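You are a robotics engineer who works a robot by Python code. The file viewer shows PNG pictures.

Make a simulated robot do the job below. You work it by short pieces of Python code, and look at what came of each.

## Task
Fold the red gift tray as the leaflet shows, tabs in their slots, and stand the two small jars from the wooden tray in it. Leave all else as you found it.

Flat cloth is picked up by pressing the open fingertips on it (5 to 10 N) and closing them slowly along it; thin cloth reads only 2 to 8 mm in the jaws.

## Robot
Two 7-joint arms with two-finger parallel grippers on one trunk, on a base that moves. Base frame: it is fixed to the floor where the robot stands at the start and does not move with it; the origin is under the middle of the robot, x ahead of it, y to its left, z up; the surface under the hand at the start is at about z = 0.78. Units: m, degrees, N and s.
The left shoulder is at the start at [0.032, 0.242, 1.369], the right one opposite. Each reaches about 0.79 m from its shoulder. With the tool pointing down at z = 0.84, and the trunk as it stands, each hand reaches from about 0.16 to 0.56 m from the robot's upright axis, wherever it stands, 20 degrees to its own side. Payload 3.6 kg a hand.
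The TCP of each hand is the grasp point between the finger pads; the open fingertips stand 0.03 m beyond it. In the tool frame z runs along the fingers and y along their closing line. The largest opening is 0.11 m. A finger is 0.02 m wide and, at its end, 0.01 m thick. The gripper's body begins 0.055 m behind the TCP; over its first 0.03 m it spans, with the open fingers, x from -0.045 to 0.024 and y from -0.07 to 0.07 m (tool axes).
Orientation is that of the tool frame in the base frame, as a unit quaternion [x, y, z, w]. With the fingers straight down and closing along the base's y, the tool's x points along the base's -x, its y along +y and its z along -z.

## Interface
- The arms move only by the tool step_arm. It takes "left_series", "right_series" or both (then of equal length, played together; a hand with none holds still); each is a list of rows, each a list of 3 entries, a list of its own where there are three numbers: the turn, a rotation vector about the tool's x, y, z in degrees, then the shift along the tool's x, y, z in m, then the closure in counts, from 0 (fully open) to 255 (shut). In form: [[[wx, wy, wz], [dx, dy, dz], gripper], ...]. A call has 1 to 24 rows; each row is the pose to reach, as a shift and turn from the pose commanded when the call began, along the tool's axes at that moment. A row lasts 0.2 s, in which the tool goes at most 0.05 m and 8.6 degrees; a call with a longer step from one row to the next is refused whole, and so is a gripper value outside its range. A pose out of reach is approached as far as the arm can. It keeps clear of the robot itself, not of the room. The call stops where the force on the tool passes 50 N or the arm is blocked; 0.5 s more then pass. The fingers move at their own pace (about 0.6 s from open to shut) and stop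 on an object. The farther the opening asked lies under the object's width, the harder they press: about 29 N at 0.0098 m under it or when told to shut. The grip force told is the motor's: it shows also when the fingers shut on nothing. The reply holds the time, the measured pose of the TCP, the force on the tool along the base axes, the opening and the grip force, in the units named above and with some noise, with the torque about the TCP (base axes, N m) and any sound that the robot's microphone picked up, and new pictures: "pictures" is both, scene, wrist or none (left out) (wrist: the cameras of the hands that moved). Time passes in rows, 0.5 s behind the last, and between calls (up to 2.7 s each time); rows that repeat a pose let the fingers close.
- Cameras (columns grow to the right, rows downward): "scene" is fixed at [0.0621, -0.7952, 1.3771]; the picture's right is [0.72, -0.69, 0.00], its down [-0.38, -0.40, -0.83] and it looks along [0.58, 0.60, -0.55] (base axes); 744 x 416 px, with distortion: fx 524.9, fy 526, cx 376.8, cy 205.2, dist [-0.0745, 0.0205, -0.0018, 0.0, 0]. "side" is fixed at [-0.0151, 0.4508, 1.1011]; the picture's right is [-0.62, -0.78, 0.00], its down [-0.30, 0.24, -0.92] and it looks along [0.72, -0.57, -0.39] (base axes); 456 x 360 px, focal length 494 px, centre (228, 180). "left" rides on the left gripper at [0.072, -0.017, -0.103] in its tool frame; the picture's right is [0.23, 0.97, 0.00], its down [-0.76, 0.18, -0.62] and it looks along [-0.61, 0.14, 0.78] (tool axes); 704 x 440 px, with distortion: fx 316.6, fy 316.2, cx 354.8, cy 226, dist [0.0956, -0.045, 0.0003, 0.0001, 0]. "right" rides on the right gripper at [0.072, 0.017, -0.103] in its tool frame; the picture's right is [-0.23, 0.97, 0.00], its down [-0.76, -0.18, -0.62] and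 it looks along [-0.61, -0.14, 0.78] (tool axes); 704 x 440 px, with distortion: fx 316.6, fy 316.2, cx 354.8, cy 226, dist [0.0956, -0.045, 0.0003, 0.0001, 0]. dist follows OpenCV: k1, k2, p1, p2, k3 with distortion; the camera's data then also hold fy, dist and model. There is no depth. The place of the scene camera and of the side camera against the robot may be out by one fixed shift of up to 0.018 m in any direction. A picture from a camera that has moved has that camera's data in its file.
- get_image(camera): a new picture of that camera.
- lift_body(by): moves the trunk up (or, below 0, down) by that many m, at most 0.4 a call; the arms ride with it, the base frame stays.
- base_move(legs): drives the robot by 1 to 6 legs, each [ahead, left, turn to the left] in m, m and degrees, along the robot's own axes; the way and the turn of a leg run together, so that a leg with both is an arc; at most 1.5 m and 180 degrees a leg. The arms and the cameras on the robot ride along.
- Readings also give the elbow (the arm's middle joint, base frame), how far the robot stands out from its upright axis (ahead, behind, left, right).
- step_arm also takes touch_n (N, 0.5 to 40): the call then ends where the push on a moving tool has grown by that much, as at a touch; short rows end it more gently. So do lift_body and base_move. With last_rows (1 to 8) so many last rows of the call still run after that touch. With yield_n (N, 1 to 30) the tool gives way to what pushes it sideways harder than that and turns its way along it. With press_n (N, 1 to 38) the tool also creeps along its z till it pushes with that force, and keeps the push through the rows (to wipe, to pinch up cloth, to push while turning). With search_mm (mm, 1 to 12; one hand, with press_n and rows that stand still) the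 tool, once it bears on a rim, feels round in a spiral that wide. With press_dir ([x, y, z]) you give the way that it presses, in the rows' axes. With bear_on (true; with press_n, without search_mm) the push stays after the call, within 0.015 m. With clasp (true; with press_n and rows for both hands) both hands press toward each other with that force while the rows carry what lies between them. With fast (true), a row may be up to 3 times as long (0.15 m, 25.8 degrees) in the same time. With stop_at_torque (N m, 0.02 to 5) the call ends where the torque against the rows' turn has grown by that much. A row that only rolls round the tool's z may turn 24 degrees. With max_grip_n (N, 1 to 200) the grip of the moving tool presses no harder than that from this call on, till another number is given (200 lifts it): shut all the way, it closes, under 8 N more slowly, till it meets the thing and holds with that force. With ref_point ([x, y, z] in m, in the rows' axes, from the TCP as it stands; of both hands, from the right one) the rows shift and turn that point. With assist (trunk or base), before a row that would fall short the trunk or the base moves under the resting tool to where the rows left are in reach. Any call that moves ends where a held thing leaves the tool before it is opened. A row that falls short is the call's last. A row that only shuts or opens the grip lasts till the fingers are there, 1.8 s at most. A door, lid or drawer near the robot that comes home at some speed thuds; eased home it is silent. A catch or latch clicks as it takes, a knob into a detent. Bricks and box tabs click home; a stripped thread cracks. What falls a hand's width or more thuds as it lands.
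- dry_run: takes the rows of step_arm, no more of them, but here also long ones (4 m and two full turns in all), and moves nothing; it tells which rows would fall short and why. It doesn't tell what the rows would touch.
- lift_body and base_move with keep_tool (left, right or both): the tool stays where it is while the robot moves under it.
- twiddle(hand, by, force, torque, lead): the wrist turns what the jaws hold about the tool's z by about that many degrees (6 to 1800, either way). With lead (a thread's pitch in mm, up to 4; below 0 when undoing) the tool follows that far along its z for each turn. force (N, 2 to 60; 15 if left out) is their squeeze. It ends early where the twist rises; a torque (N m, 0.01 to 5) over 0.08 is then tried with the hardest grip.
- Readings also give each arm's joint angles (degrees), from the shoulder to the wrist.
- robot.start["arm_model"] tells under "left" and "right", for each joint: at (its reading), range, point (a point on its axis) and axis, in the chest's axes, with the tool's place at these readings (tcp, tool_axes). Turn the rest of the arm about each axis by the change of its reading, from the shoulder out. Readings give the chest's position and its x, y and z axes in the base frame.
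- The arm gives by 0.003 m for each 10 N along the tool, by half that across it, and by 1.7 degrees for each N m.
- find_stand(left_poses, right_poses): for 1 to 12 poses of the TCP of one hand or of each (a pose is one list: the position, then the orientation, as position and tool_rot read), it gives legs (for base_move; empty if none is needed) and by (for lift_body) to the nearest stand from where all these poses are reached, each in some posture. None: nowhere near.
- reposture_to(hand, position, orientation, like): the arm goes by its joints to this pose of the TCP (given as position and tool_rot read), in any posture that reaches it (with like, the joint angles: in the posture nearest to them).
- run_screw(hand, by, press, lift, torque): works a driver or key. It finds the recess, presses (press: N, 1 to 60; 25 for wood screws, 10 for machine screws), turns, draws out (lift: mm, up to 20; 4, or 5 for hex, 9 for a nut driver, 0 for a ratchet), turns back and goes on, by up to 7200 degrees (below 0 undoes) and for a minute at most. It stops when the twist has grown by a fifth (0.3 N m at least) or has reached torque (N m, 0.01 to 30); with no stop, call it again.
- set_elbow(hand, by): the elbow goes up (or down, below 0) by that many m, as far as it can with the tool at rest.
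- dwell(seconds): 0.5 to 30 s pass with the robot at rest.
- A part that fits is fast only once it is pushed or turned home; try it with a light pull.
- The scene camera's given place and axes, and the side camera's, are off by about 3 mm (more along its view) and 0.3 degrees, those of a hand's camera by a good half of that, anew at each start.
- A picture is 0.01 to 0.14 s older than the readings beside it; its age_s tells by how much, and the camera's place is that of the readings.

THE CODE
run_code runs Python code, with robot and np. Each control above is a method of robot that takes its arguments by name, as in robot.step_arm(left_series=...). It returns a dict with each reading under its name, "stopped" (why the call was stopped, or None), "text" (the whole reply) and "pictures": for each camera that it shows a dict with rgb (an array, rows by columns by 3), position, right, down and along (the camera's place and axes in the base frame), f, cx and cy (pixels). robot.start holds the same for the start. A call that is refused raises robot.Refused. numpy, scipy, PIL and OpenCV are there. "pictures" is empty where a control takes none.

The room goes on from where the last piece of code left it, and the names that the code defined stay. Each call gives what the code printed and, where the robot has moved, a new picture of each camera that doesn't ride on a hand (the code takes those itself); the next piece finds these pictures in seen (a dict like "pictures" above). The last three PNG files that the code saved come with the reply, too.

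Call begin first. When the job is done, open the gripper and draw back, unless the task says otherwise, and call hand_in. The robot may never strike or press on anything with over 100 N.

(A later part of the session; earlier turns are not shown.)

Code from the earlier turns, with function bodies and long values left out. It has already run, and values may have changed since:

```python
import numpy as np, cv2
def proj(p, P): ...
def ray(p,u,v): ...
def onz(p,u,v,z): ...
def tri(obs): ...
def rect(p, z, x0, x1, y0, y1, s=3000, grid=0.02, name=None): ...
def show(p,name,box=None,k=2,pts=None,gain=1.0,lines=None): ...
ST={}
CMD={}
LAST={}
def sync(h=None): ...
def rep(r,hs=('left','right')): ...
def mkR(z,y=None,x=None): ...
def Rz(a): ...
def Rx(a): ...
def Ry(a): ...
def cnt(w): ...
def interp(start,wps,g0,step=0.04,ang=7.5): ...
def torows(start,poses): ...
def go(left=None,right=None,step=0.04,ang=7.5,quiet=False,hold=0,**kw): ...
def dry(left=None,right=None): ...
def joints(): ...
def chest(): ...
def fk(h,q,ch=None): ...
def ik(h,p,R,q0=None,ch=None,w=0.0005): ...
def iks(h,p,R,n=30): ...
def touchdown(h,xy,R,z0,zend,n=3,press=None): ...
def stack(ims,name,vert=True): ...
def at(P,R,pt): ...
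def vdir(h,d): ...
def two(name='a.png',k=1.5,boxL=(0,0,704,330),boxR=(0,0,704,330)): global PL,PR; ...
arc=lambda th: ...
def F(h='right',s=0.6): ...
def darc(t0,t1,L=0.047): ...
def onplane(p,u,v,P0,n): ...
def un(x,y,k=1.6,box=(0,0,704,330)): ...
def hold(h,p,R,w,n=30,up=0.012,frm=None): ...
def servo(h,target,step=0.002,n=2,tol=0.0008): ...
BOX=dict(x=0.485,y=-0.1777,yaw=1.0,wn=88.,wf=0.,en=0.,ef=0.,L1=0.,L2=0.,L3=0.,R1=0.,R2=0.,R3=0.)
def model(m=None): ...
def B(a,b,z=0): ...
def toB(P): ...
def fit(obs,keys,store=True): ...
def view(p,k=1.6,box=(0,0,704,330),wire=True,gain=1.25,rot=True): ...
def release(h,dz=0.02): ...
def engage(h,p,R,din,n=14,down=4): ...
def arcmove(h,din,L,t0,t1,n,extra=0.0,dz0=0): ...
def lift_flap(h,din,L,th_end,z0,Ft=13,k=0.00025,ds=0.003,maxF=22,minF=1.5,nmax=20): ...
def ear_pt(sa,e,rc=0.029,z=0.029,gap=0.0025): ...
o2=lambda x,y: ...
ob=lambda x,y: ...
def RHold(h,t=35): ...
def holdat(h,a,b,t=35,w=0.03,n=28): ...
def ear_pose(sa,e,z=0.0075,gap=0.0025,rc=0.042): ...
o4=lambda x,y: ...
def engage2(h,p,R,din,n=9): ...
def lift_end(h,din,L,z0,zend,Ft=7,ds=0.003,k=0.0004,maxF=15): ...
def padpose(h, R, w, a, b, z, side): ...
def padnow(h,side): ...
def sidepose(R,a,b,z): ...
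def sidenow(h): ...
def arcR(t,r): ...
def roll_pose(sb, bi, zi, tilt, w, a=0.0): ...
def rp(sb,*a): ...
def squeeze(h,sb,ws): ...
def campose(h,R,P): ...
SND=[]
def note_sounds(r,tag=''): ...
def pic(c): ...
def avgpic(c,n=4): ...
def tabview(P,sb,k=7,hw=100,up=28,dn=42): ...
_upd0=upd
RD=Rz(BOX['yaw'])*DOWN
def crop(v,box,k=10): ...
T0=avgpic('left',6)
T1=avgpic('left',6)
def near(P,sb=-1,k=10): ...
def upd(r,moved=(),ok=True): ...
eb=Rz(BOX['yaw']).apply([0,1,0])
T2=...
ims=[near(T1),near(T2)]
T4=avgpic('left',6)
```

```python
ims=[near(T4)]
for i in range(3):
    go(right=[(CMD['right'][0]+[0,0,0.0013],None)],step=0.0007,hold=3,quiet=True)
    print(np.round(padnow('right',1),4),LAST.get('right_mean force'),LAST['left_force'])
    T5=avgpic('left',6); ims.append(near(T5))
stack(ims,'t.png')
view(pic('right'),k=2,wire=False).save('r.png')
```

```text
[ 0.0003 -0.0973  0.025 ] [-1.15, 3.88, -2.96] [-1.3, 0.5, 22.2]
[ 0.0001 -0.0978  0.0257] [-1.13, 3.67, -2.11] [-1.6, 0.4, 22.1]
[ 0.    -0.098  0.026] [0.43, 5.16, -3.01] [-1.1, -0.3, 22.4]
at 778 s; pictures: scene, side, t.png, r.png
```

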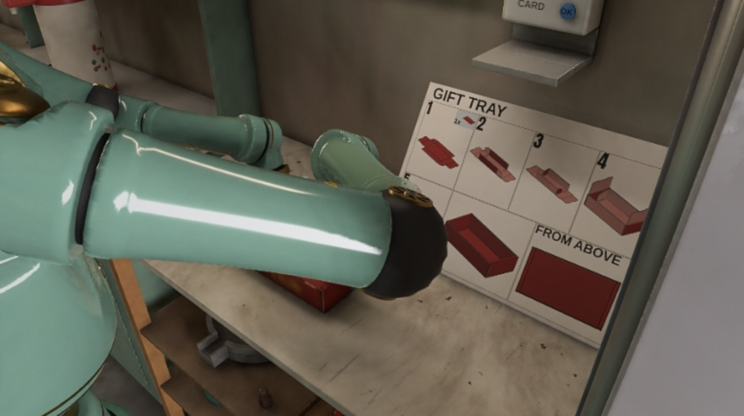

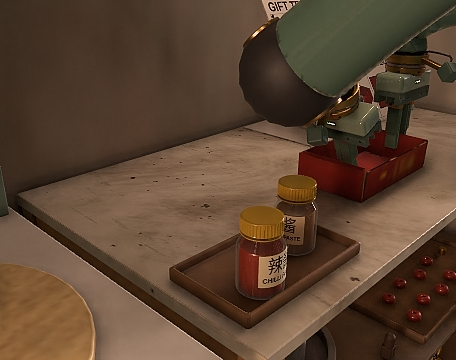

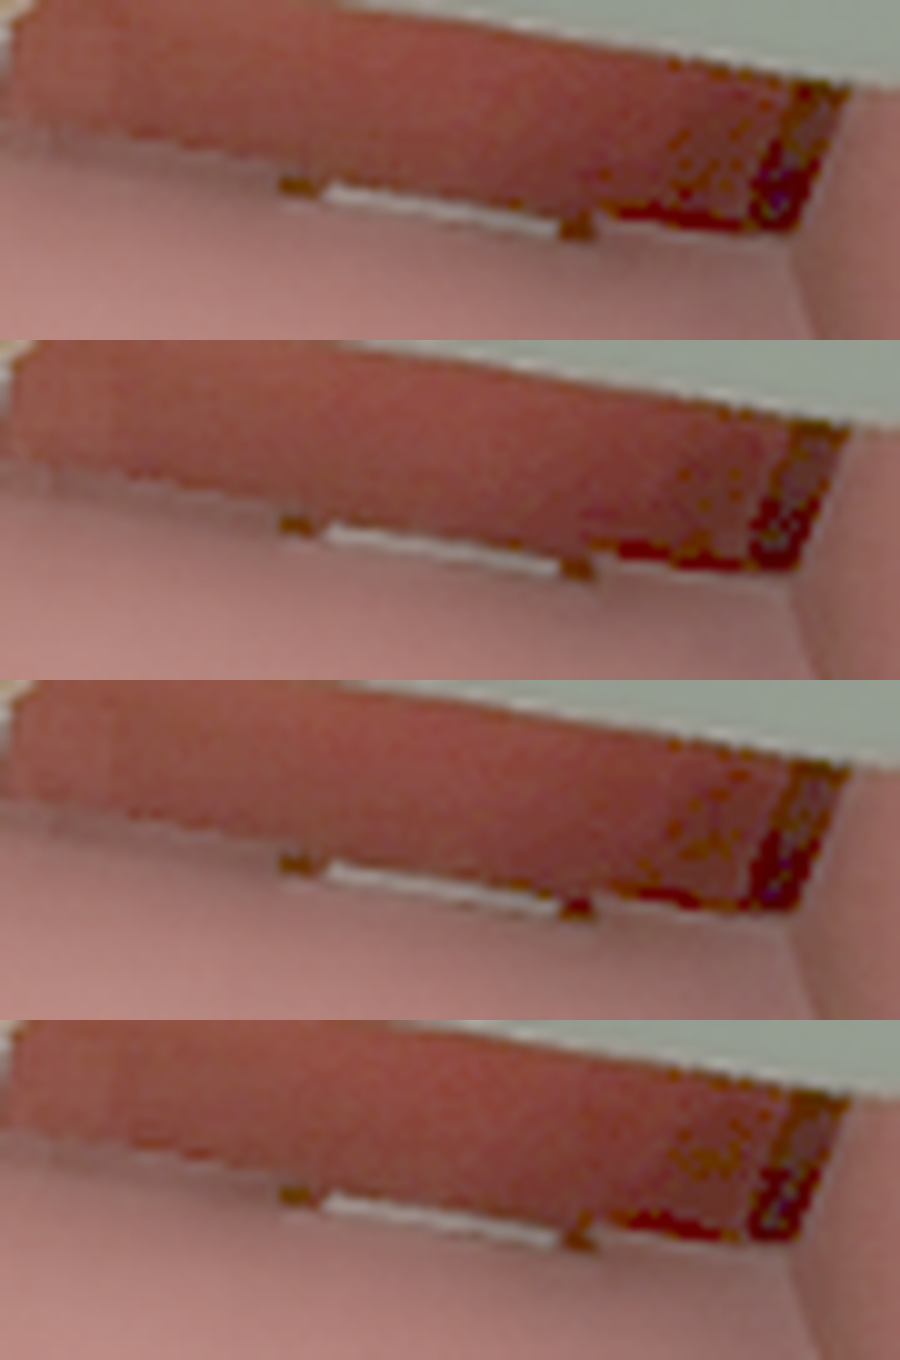

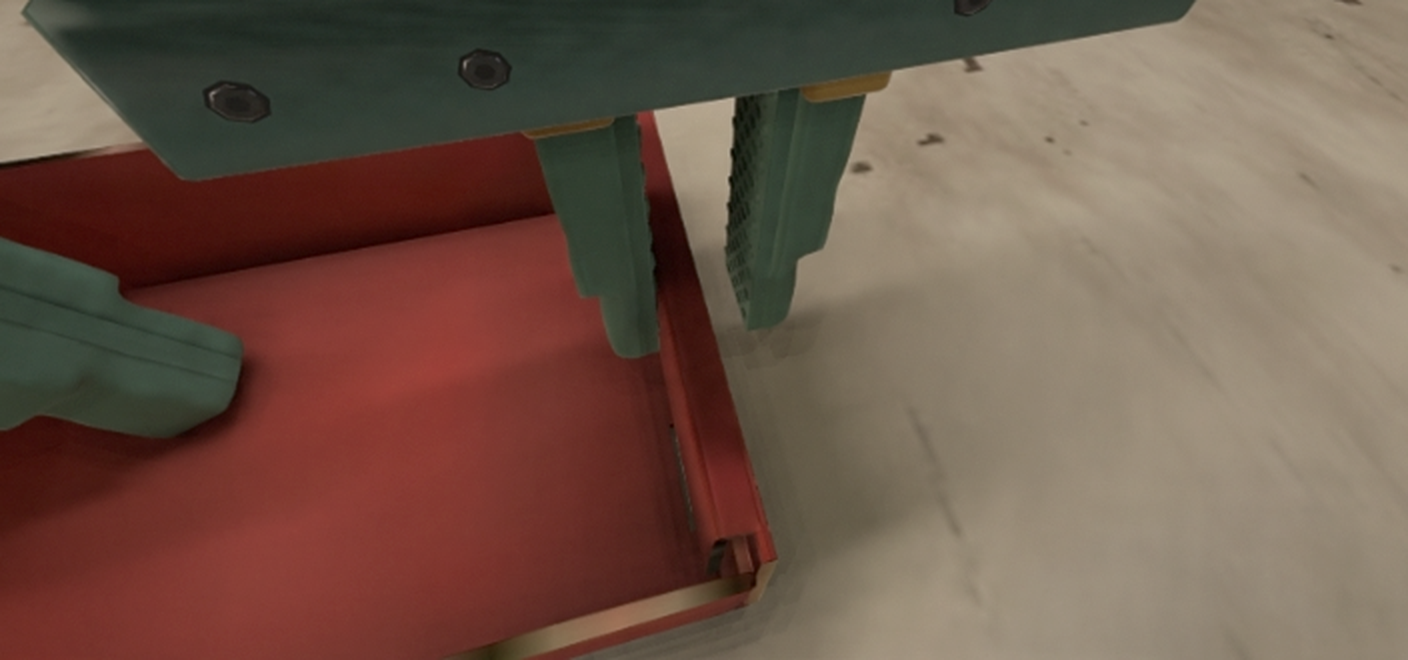

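```python
go(right=[(CMD['right'][0]+[0,0,-0.002]+eb*0.002,None),(CMD['right'][0]+[0,0,-0.002]+eb*0.0055,None,cnt(0.025))],step=0.001,hold=3)
print(np.round(padnow('right',1),4),np.round(padnow('right',-1),4))
T6=avgpic('left',6)
go(right=[(CMD['right'][0]+[0,0,0.04],None)],step=0.01)
sync('right')
go(right=[(B(0.025,-0.085,0.088),RD,cnt(0.08))],step=0.01,hold=2)
Q=avgpic('right',8); print(toB(Q['position']))
uv=proj(Q,B(-0.03,-0.096,0.002))[0].astype(int); uv2=proj(Q,B(0.03,-0.096,0.002))[0].astype(int)
stack([view(Q,k=9,box=(u[0]-35,u[1]-45,u[0]+35,u[1]+45),wire=False,gain=2.5) for u in (uv,uv2)],'r.png',vert=False)
stack([near(T0),near(T6)],'t.png')
```

```text
t=779.7 stop=None
 right: p=[0.4737, -0.3058, 0.8372] F=[0.3, -0.4, 0.8] T=[0.01, -0.04, 0.03] w=0.0246 g=0.0 err=[4.1, 3.4, 5.3] 0.2deg
  | right joints allow a turn about the tool's z of: [90.0, -250.0]
[ 0.0006 -0.0907  0.0272] [ 0.0006 -0.1153  0.0272]
t=781.0 stop=None
 right: p=[0.4742, -0.3047, 0.8748] F=[-0.8, 0.1, 0.5] T=[0.01, -0.03, -0.03] w=0.0246 g=0.0 err=[4.6, 4.5, 2.9] 0.2deg
  | right joints allow a turn about the tool's z of: [80.0, -260.0]
t=782.3 stop=None
 right: p=[0.4959, -0.2877, 0.8696] F=[-0.4, -0.5, 0.8] T=[0.03, 0.03, -0.03] w=0.0797 g=0.1 err=[0.3, -3.0, 1.6] 0.2deg
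  | right joints allow a turn about the tool's z of: [90.0, -260.0]
[-0.0465681  -0.06930268  0.1946    ]
at 782 s; pictures: scene, side, r.png, t.png
```

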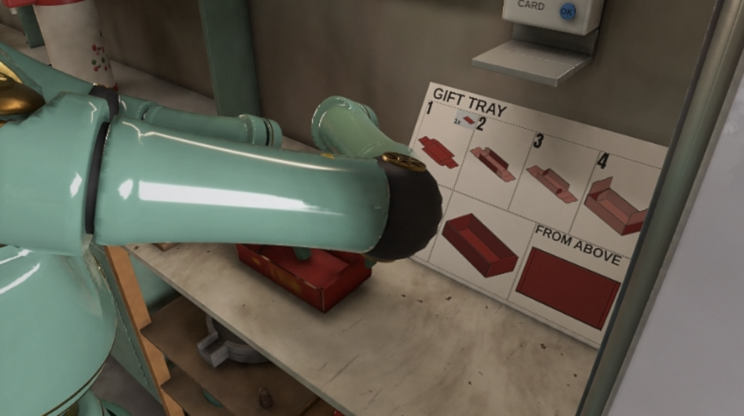

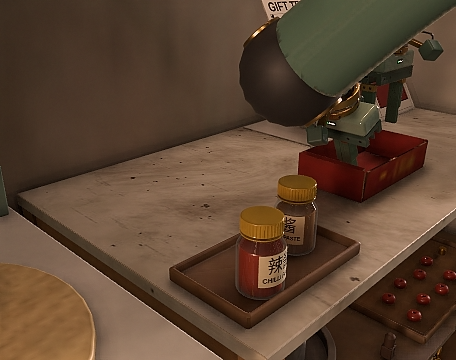

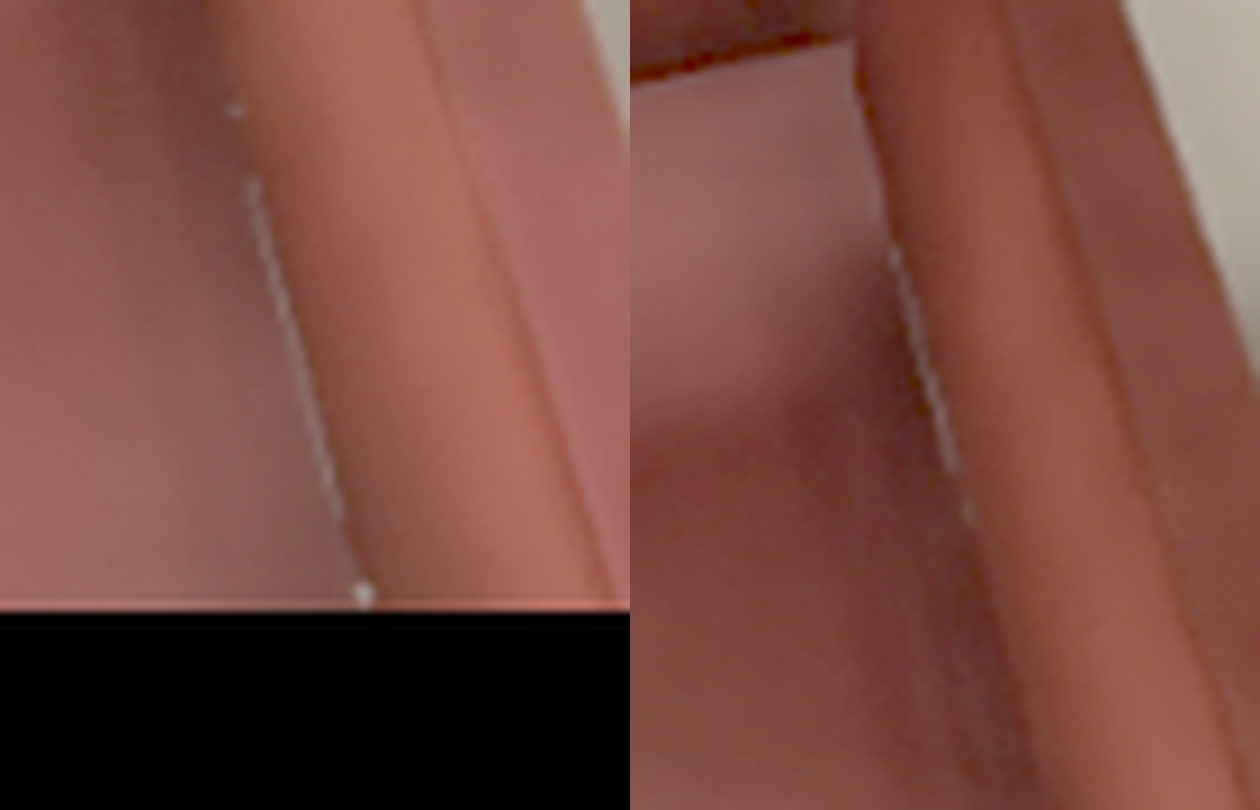

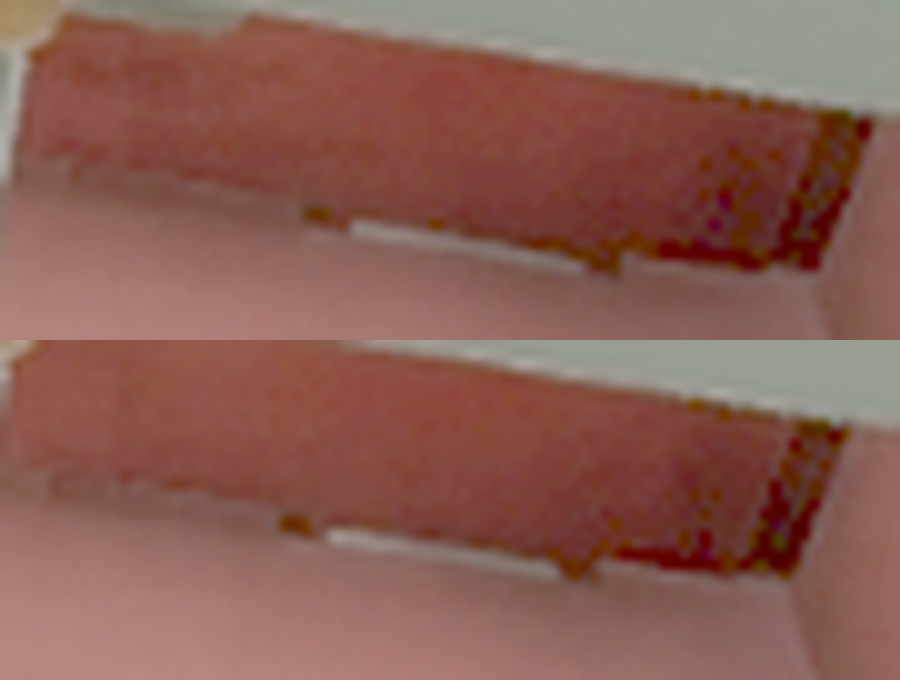

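```python
sync('right')
go(right=[(B(0,-0.1095,0.095),RD,cnt(0.02))],step=0.01,hold=3)
sync('right'); servo('right',B(0,-0.1098,0.091))
print(np.round(padnow('right',1),4))
T7=avgpic('left',6)
r=go(right=[(CMD['right'][0]+[0,0,-0.012],None)],step=0.0015,touch_n=3)
print('touch',np.round(padnow('right',1),4))
ims=[near(T7)]
for n in (8,18):
    r=go(right=[(None,None)],hold=7,press_n=n,bear_on=True)
    print(n,np.round(padnow('right',1),4))
    T8=avgpic('left',6); ims.append(near(T8))
view(pic('right'),k=2,wire=False).save('r.png')
release('right',0.01)
T9=avgpic('left',6); ims.append(near(T9))
stack(ims,'t.png'); print(SND)
```

```text
t=783.8 stop=None
 right: p=[0.472, -0.3113, 0.8735] F=[0.9, -0.1, -0.2] T=[0.04, 0.02, 0.02] w=0.0204 g=0.0 err=[-2.0, 1.0, -1.5] 0.2deg
  | right joints allow a turn about the tool's z of: [80.0, -260.0]
[-0.     -0.1007  0.0615]
t=787.3 stop=stopped in row 8 (right hand): the force on the tool changed by as much as was asked; the commanded pose now lies on the row's line, as far along as the tool got
 right: p=[0.4745, -0.3141, 0.8625] F=[-0.2, -0.6, 0.0] T=[0.0, 0.0, -0.03] w=0.0204 g=0.0 err=[0.8, -0.3, 3.5] 0.1deg
  | right joints allow a turn about the tool's z of: [90.0, -260.0]
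  | stopped in row 8 (right hand): the force on the tool changed by as much as was asked; the commanded pose now lies on the row's line, as far along as the tool got
touch [ 0.0002 -0.1012  0.0525]
  !! 789.0 heard: click, click
t=789.0 stop=None
 right: p=[0.4758, -0.314, 0.8619] F=[-0.3, -0.8, 8.9] T=[0.09, 0.09, -0.03] w=0.0204 g=0.1 err=[1.3, 0.1, -0.6] 0.2deg
  | right joints allow a turn about the tool's z of: [90.0, -260.0]
  | heard: click, click
8 [ 0.0015 -0.1012  0.0519]
t=790.9 stop=None
 right: p=[0.476, -0.3123, 0.8608] F=[-1.1, -1.3, 19.0] T=[0.19, 0.1, 0.01] w=0.0203 g=0.0 err=[0.2, 1.7, -1.1] 0.4deg
  | right joints allow a turn about the tool's z of: [90.0, -250.0]
18 [ 0.0021 -0.0994  0.0509]
[(789.0, 'heard: click, click')]
at 793 s; pictures: scene, side, r.png, t.png
```

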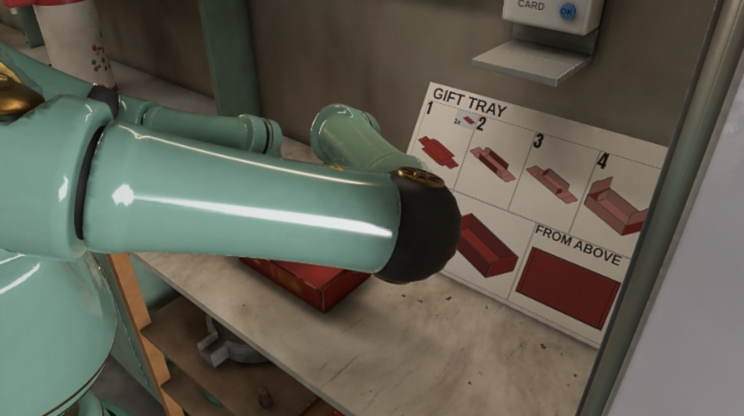

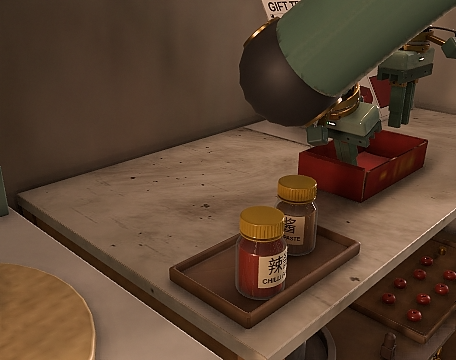

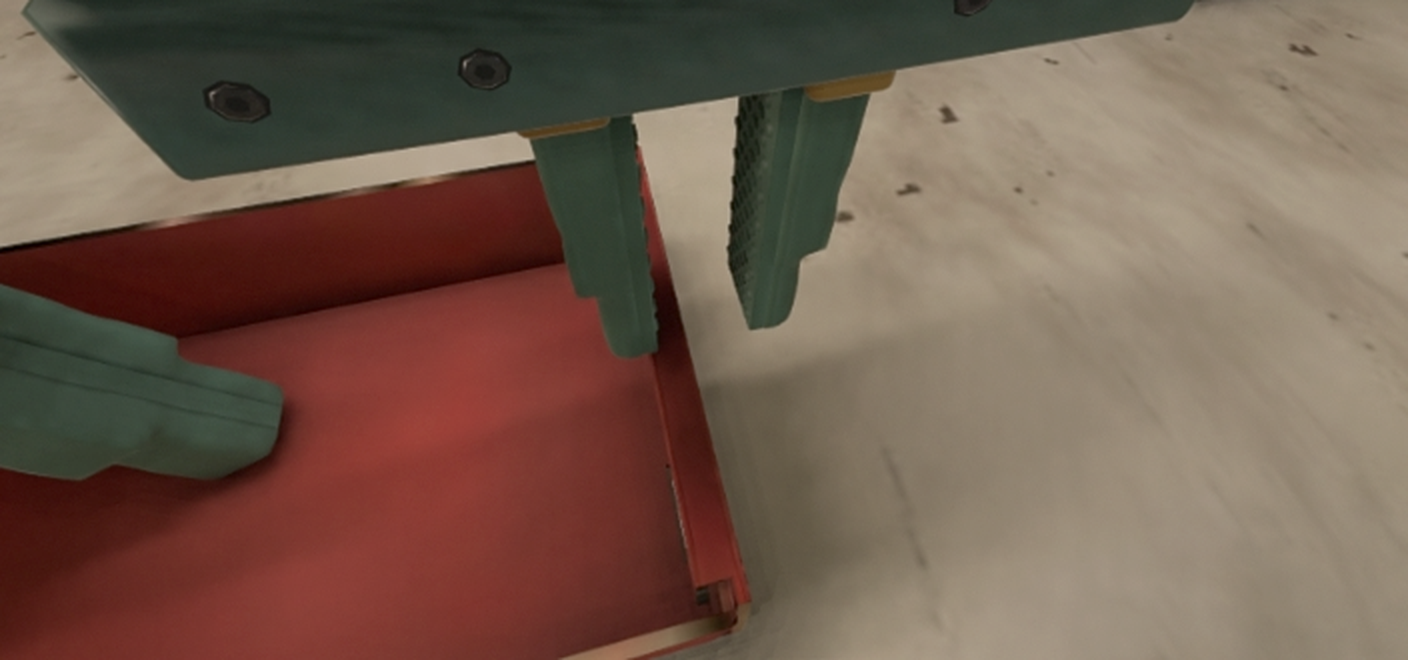

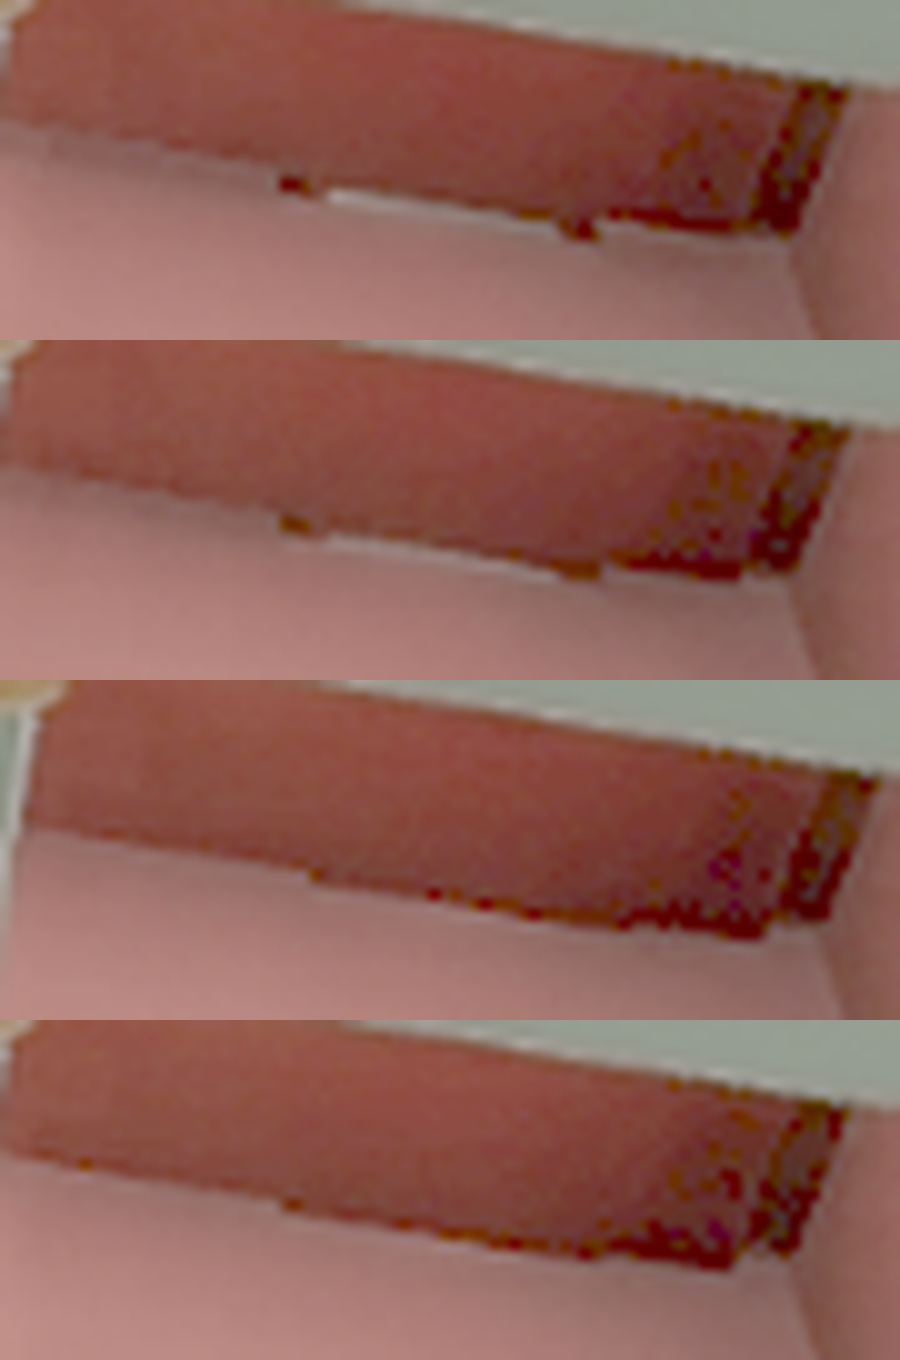

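```python
go(right=[(B(0,-0.13,0.14),RD,cnt(0.02))],step=0.02)
release('left',0.02)
go(left=[(B(0.017,0.035,0.11),None),(B(0.0,0.09,0.15),RHold('left',0),cnt(0.02)),(B(0.0,0.109,0.12),RD)],step=0.03)
sync('left')
go(right=[(B(0.0,-0.09,0.16),RHold('right',20),0),(B(0.017,-0.035,0.11),RHold('right',35))])
joints()
U0=avgpic('right',6)
view(U0,k=2).save('r.png')
view(pic('left'),k=2).save('l.png')
```

```text
t=793.9 stop=None
 right: p=[0.4773, -0.3337, 0.9202] F=[0.0, 0.4, -0.3] T=[0.02, 0.02, 0.0] w=0.0204 g=0.1 err=[0.6, -1.1, 0.2] 0.3deg
  | right joints allow a turn about the tool's z of: [90.0, -270.0]
t=800.1 stop=None
 left: p=[0.4483, -0.0952, 0.9001] F=[0.4, 0.6, -0.4] T=[-0.02, -0.02, -0.03] w=0.02 g=0.0 err=[2.9, 0.4, 0.1] 0.3deg
  | left joints allow a turn about the tool's z of: [290.0, -60.0]
t=804.3 stop=None
 right: p=[0.4812, -0.2347, 0.8927] F=[0.1, -0.1, 0.1] T=[-0.02, -0.01, 0.0] w=0.1099 g=0.1 err=[0.1, 1.5, 2.7] 0.2deg
  | right joints allow a turn about the tool's z of: [240.0, -150.0]
L [78.6, 24.7, -91.6, 100.6, 103.5, -101.4, 116.0] [0.3544, 0.1762, 1.1326] 
R [58.4, 32.5, -66.5, 91.4, 107.6, -80.0, -28.1] [0.2996, -0.5537, 1.058] 
base [0.0178, -0.1659, -0.1] chest [0.0551, -0.1682, 1.222] [0.546, 0.284, 0.403, 0.462]
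at 804 s; pictures: scene, side, r.png, l.png
```

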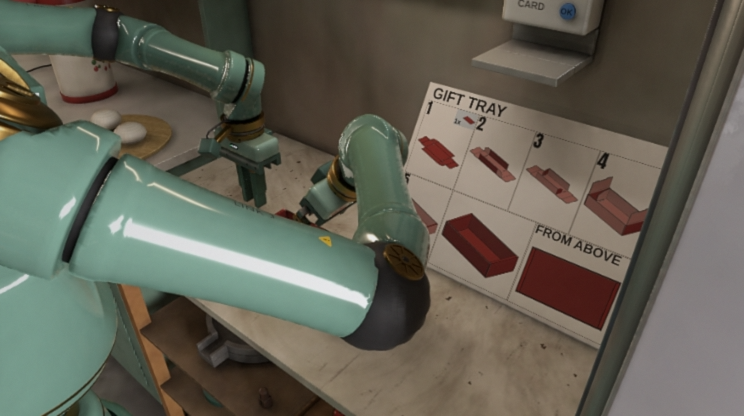

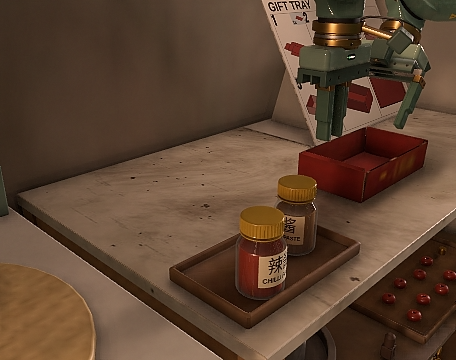

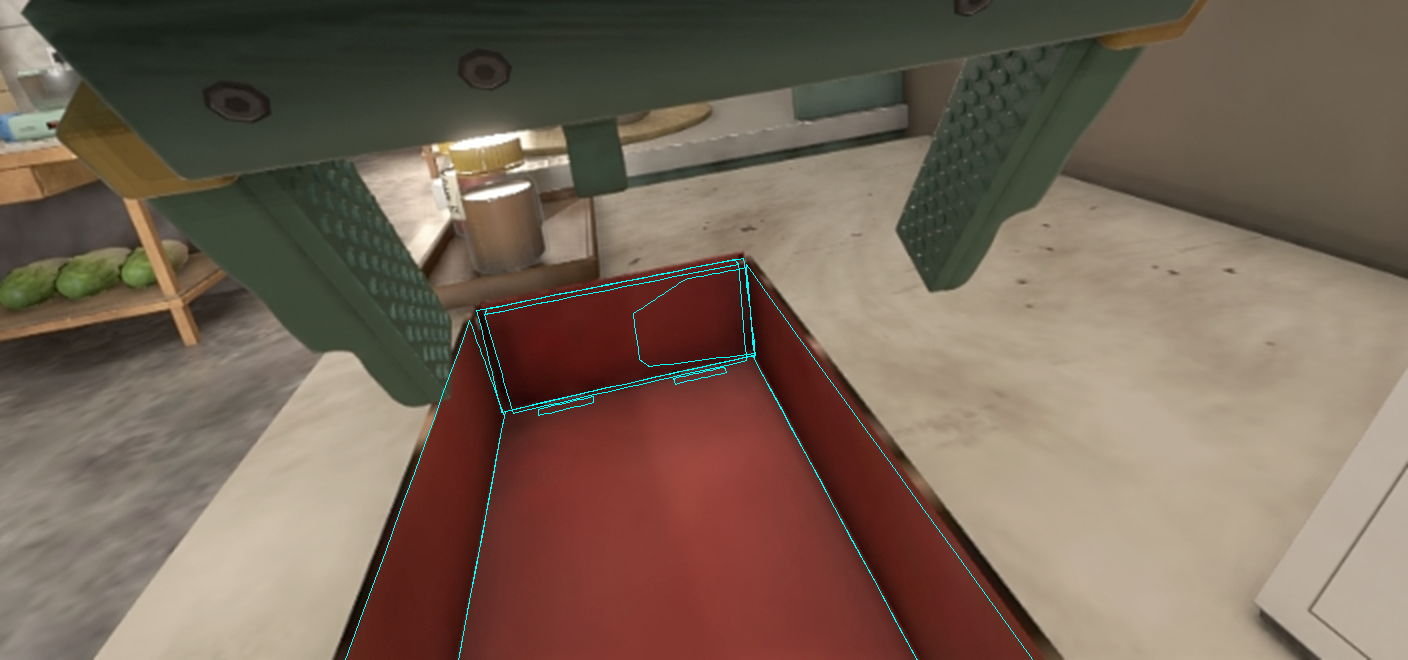

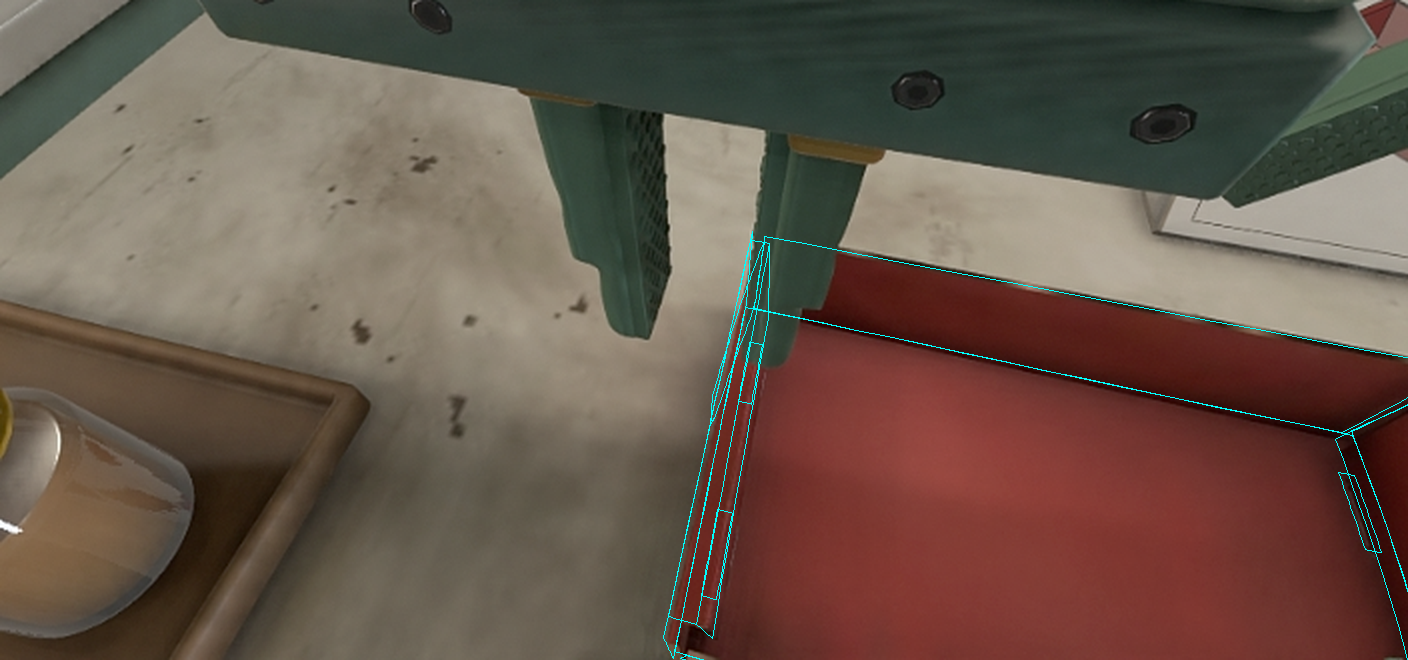

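```python
servo('left',B(0,0.1075,0.088),step=0.008)
print(np.round(padnow('left',-1),4))
Q=avgpic('left',4)
view(Q,k=4,box=(250,0,420,250),wire=False,gain=1.6).save('l.png')
def near2(P,k=7):
    uv=proj(P,B(0,0.095,0.003))[0].astype(int)
    return view(P,k=k,box=(uv[0]-75,uv[1]-22,uv[0]+75,uv[1]+22),wire=False,gain=2.5)
U1=avgpic('right',6); near2(U1).save('t.png')
```

```text
[0.0002 0.0988 0.0596]
at 806 s; pictures: scene, side, l.png, t.png
```

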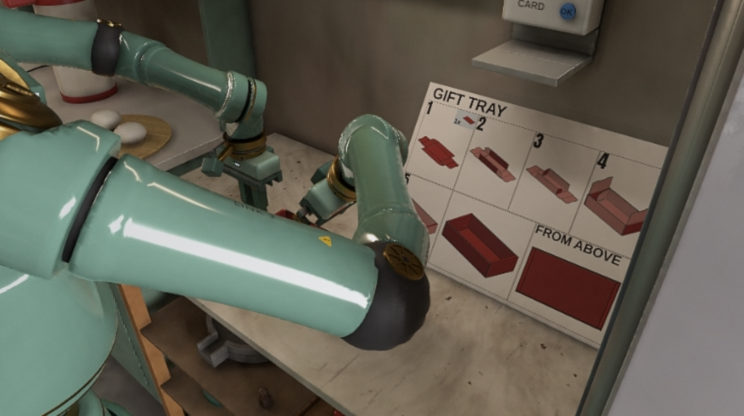

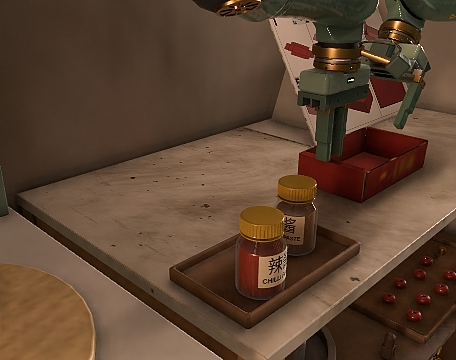

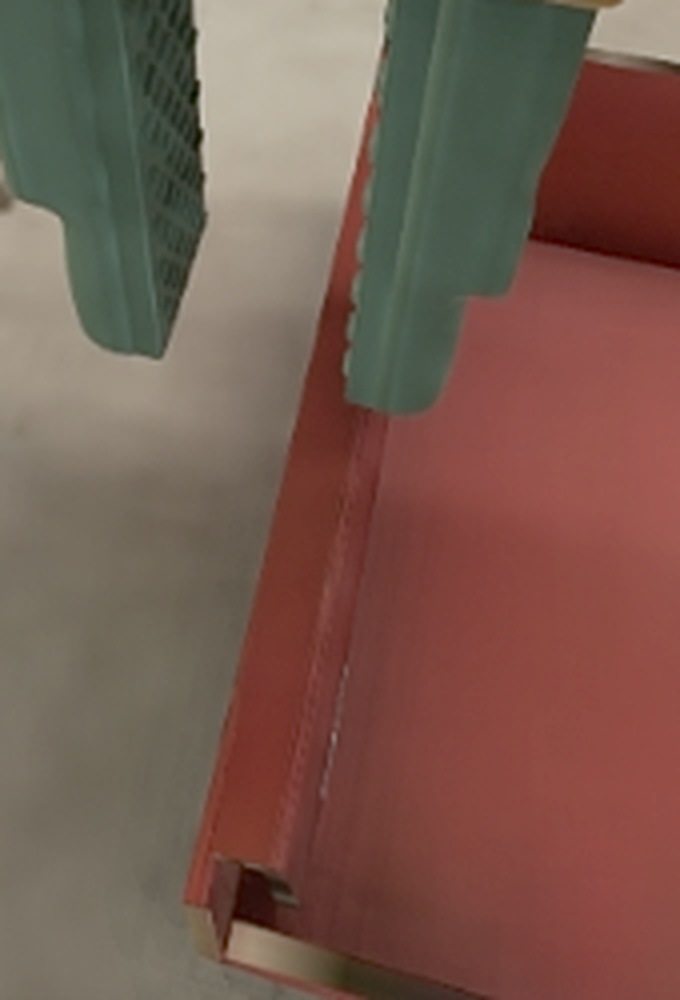

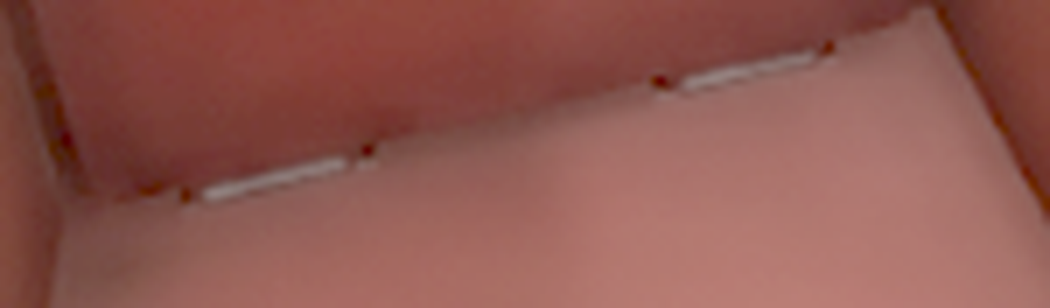

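```python
go(left=[(CMD['left'][0]-eb*0.0012,None)],hold=2,quiet=True)
r=go(left=[(CMD['left'][0]+[0,0,-0.012],None)],step=0.0015,touch_n=3)
print('touch',np.round(padnow('left',-1),4))
ims=[near2(U1)]
for n in (8,16):
    r=go(left=[(None,None)],hold=7,press_n=n,bear_on=True)
    print(n,np.round(padnow('left',-1),4))
    U2=avgpic('right',6); ims.append(near2(U2))
view(avgpic('left',2),k=4,box=(250,0,420,250),wire=False,gain=1.6).save('l.png')
release('left',0.005)
U3=avgpic('right',6); ims.append(near2(U3))
stack(ims,'t.png'); print(SND)
```

```text
t=808.9 stop=stopped in row 7 (left hand): the force on the tool changed by as much as was asked; the commanded pose now lies on the row's line, as far along as the tool got
 left: p=[0.4453, -0.0972, 0.863] F=[-0.2, 0.5, 2.4] T=[-0.02, 0.04, 0.02] w=0.02 g=0.1 err=[-2.5, -0.3, 5.2] 0.5deg
  | left joints allow a turn about the tool's z of: [280.0, -60.0]
  | stopped in row 7 (left hand): the force on the tool changed by as much as was asked; the commanded pose now lies on the row's line, as far along as the tool got
touch [-0.0004  0.0974  0.053 ]
t=810.7 stop=None
 left: p=[0.4453, -0.097, 0.8625] F=[0.1, -0.5, 7.4] T=[-0.06, 0.07, -0.02] w=0.02 g=0.0 err=[0.0, 0.2, -0.5] 0.3deg
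  | left joints allow a turn about the tool's z of: [280.0, -60.0]
8 [-0.0003  0.0975  0.0525]
t=812.6 stop=None
 left: p=[0.4456, -0.0978, 0.8621] F=[-0.6, 2.5, 16.7] T=[-0.15, 0.14, -0.04] w=0.0197 g=0.1 err=[0.3, -0.8, -0.4] 0.4deg
  | left joints allow a turn about the tool's z of: [280.0, -60.0]
16 [-0.0002  0.0967  0.0522]
[(789.0, 'heard: click, click')]
at 814 s; pictures: scene, side, l.png, t.png
```

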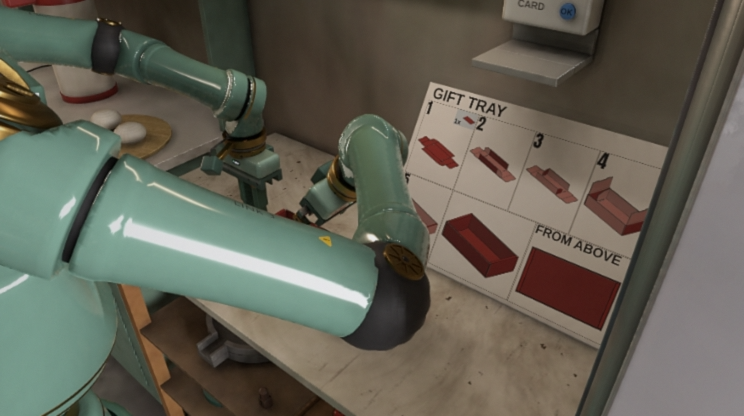

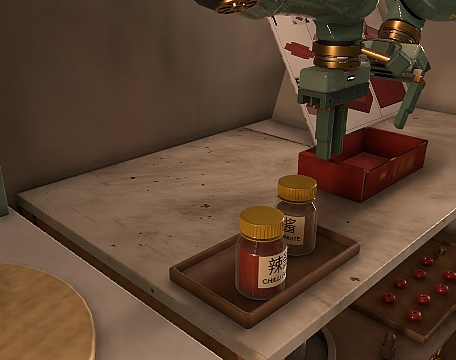

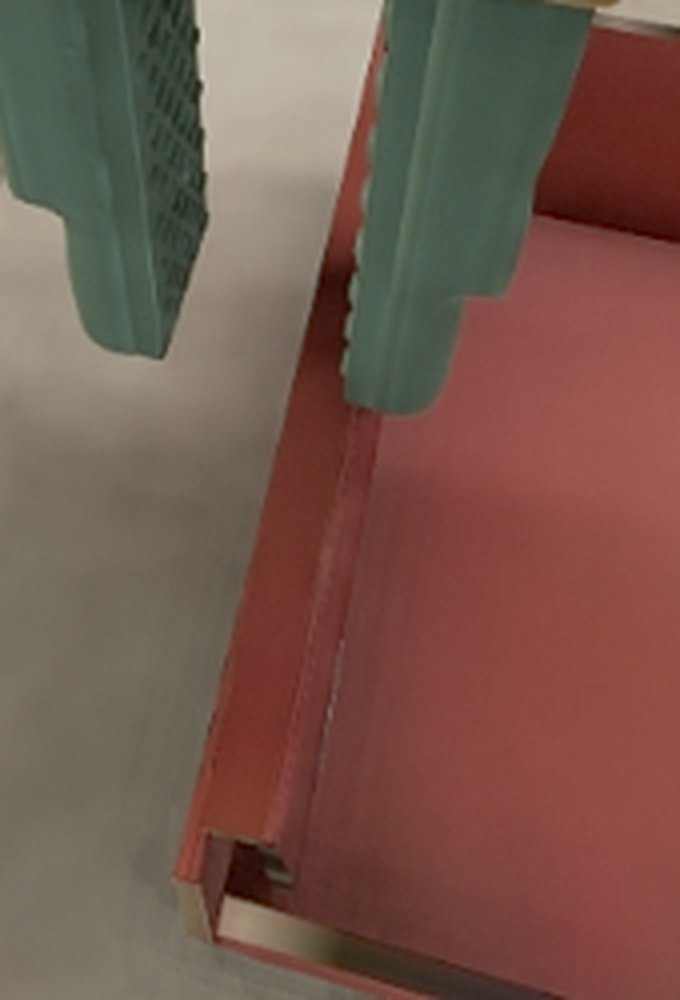

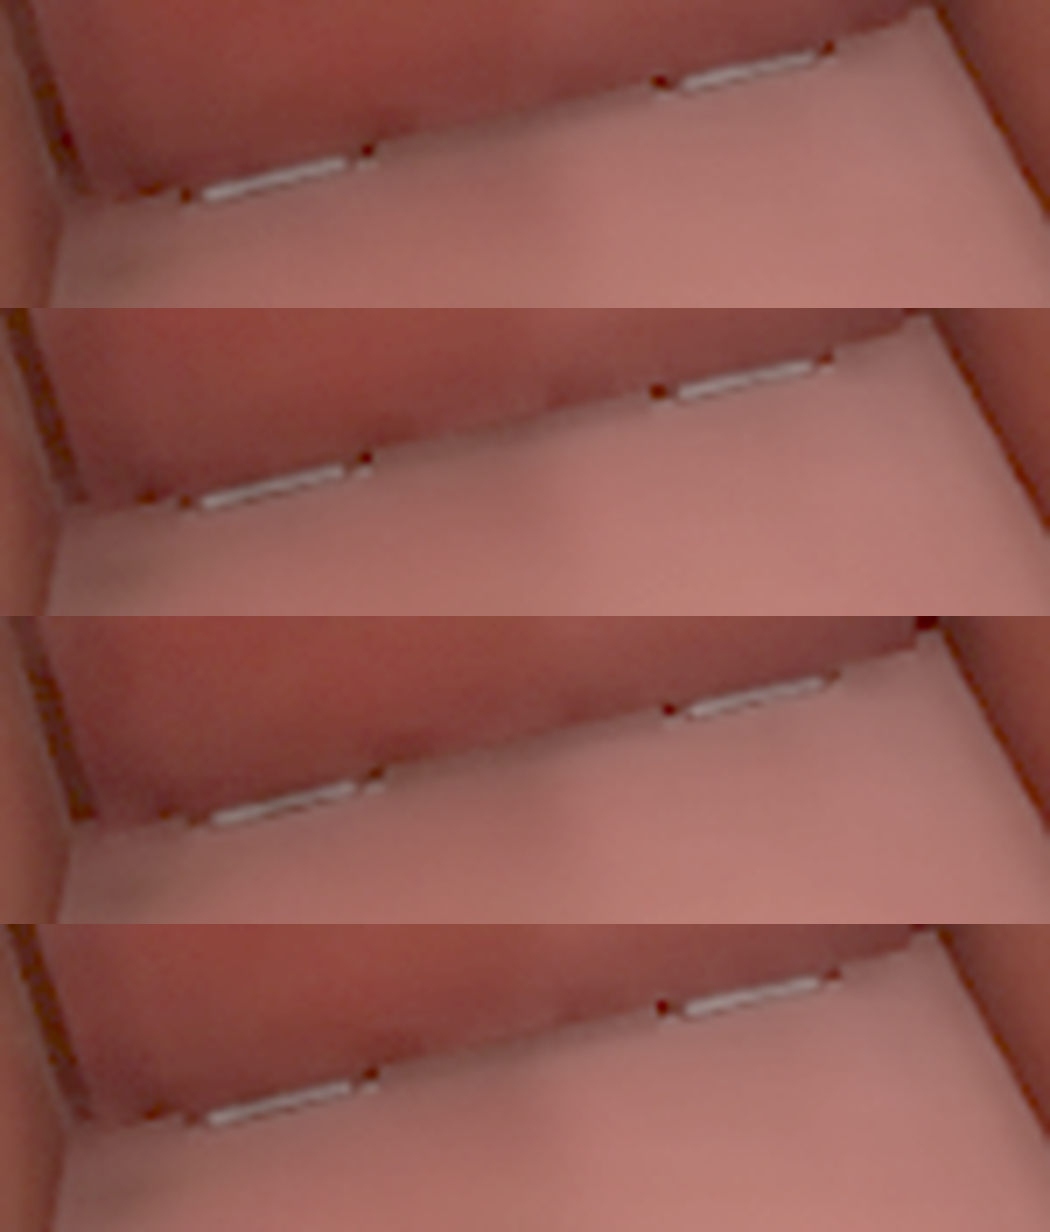

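```python
go(left=[(B(0,0.104,0.10),RD,cnt(0.03))],step=0.01,hold=2,quiet=True)
go(right=[(B(0.017,-0.035,0.10),RHold('right',30),255),(B(0.017,-0.035,0.075),RHold('right',25))],hold=2)
holdat('right',0.017,-0.02,t=25,w=0.0,n=24)
sync('left'); servo('left',B(0,0.102,0.095))
go(left=[(CMD['left'][0]+[0,0,-0.05],None)],step=0.008,touch_n=4,hold=2)
print(np.round(padnow('left',-1),4),np.round(padnow('left',1),4))
def near3(P,k=10):
    uv=proj(P,B(-0.03,0.095,0.003))[0].astype(int)
    return view(P,k=k,box=(uv[0]-45,uv[1]-14,uv[0]+45,uv[1]+18),wire=False,gain=2.5)
U4=avgpic('right',6); near3(U4).save('t.png')
view(avgpic('left',2),k=4,box=(250,0,420,250),wire=False,gain=1.6).save('l.png')
```

```text
t=815.7 stop=None
 right: p=[0.4815, -0.2345, 0.8563] F=[0.8, -0.2, 0.5] T=[0.02, -0.03, 0.02] w=0.0 g=22.4 err=[0.4, 1.7, 1.3] 0.4deg
  | right joints allow a turn about the tool's z of: [200.0, -150.0]
t=818.7 stop=stopped in row 9 (right hand): the force on the tool changed by as much as was asked; the commanded pose now lies on the row's line, as far along as the tool got
 right: p=[0.4798, -0.225, 0.8136] F=[1.4, 0.1, 2.0] T=[-0.01, -0.03, -0.03] w=0.0 g=21.3 err=[0.2, -0.1, 8.2] 0.3deg
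  | right joints allow a turn about the tool's z of: [200.0, -140.0]
  | stopped in row 9 (right hand): the force on the tool changed by as much as was asked; the commanded pose now lies on the row's line, as far along as the tool got
t=820.2 stop=None
 right: p=[0.4796, -0.2253, 0.8131] F=[-2.2, -2.1, 23.7] T=[0.06, 0.08, 0.04] w=0.0 g=21.7 err=[-0.2, -0.3, -0.5] 0.5deg
  | right joints allow a turn about the tool's z of: [200.0, -140.0]
t=825.8 stop=None
 left: p=[0.4443, -0.1034, 0.8232] F=[0.7, -0.6, 1.4] T=[0.01, -0.02, 0.0] w=0.0301 g=0.1 err=[1.3, -1.3, -1.3] 0.1deg
  | left joints allow a turn about the tool's z of: [280.0, -60.0]
[-0.0021  0.0864  0.0132] [-0.0021  0.1165  0.0132]
at 826 s; pictures: scene, side, t.png, l.png
```

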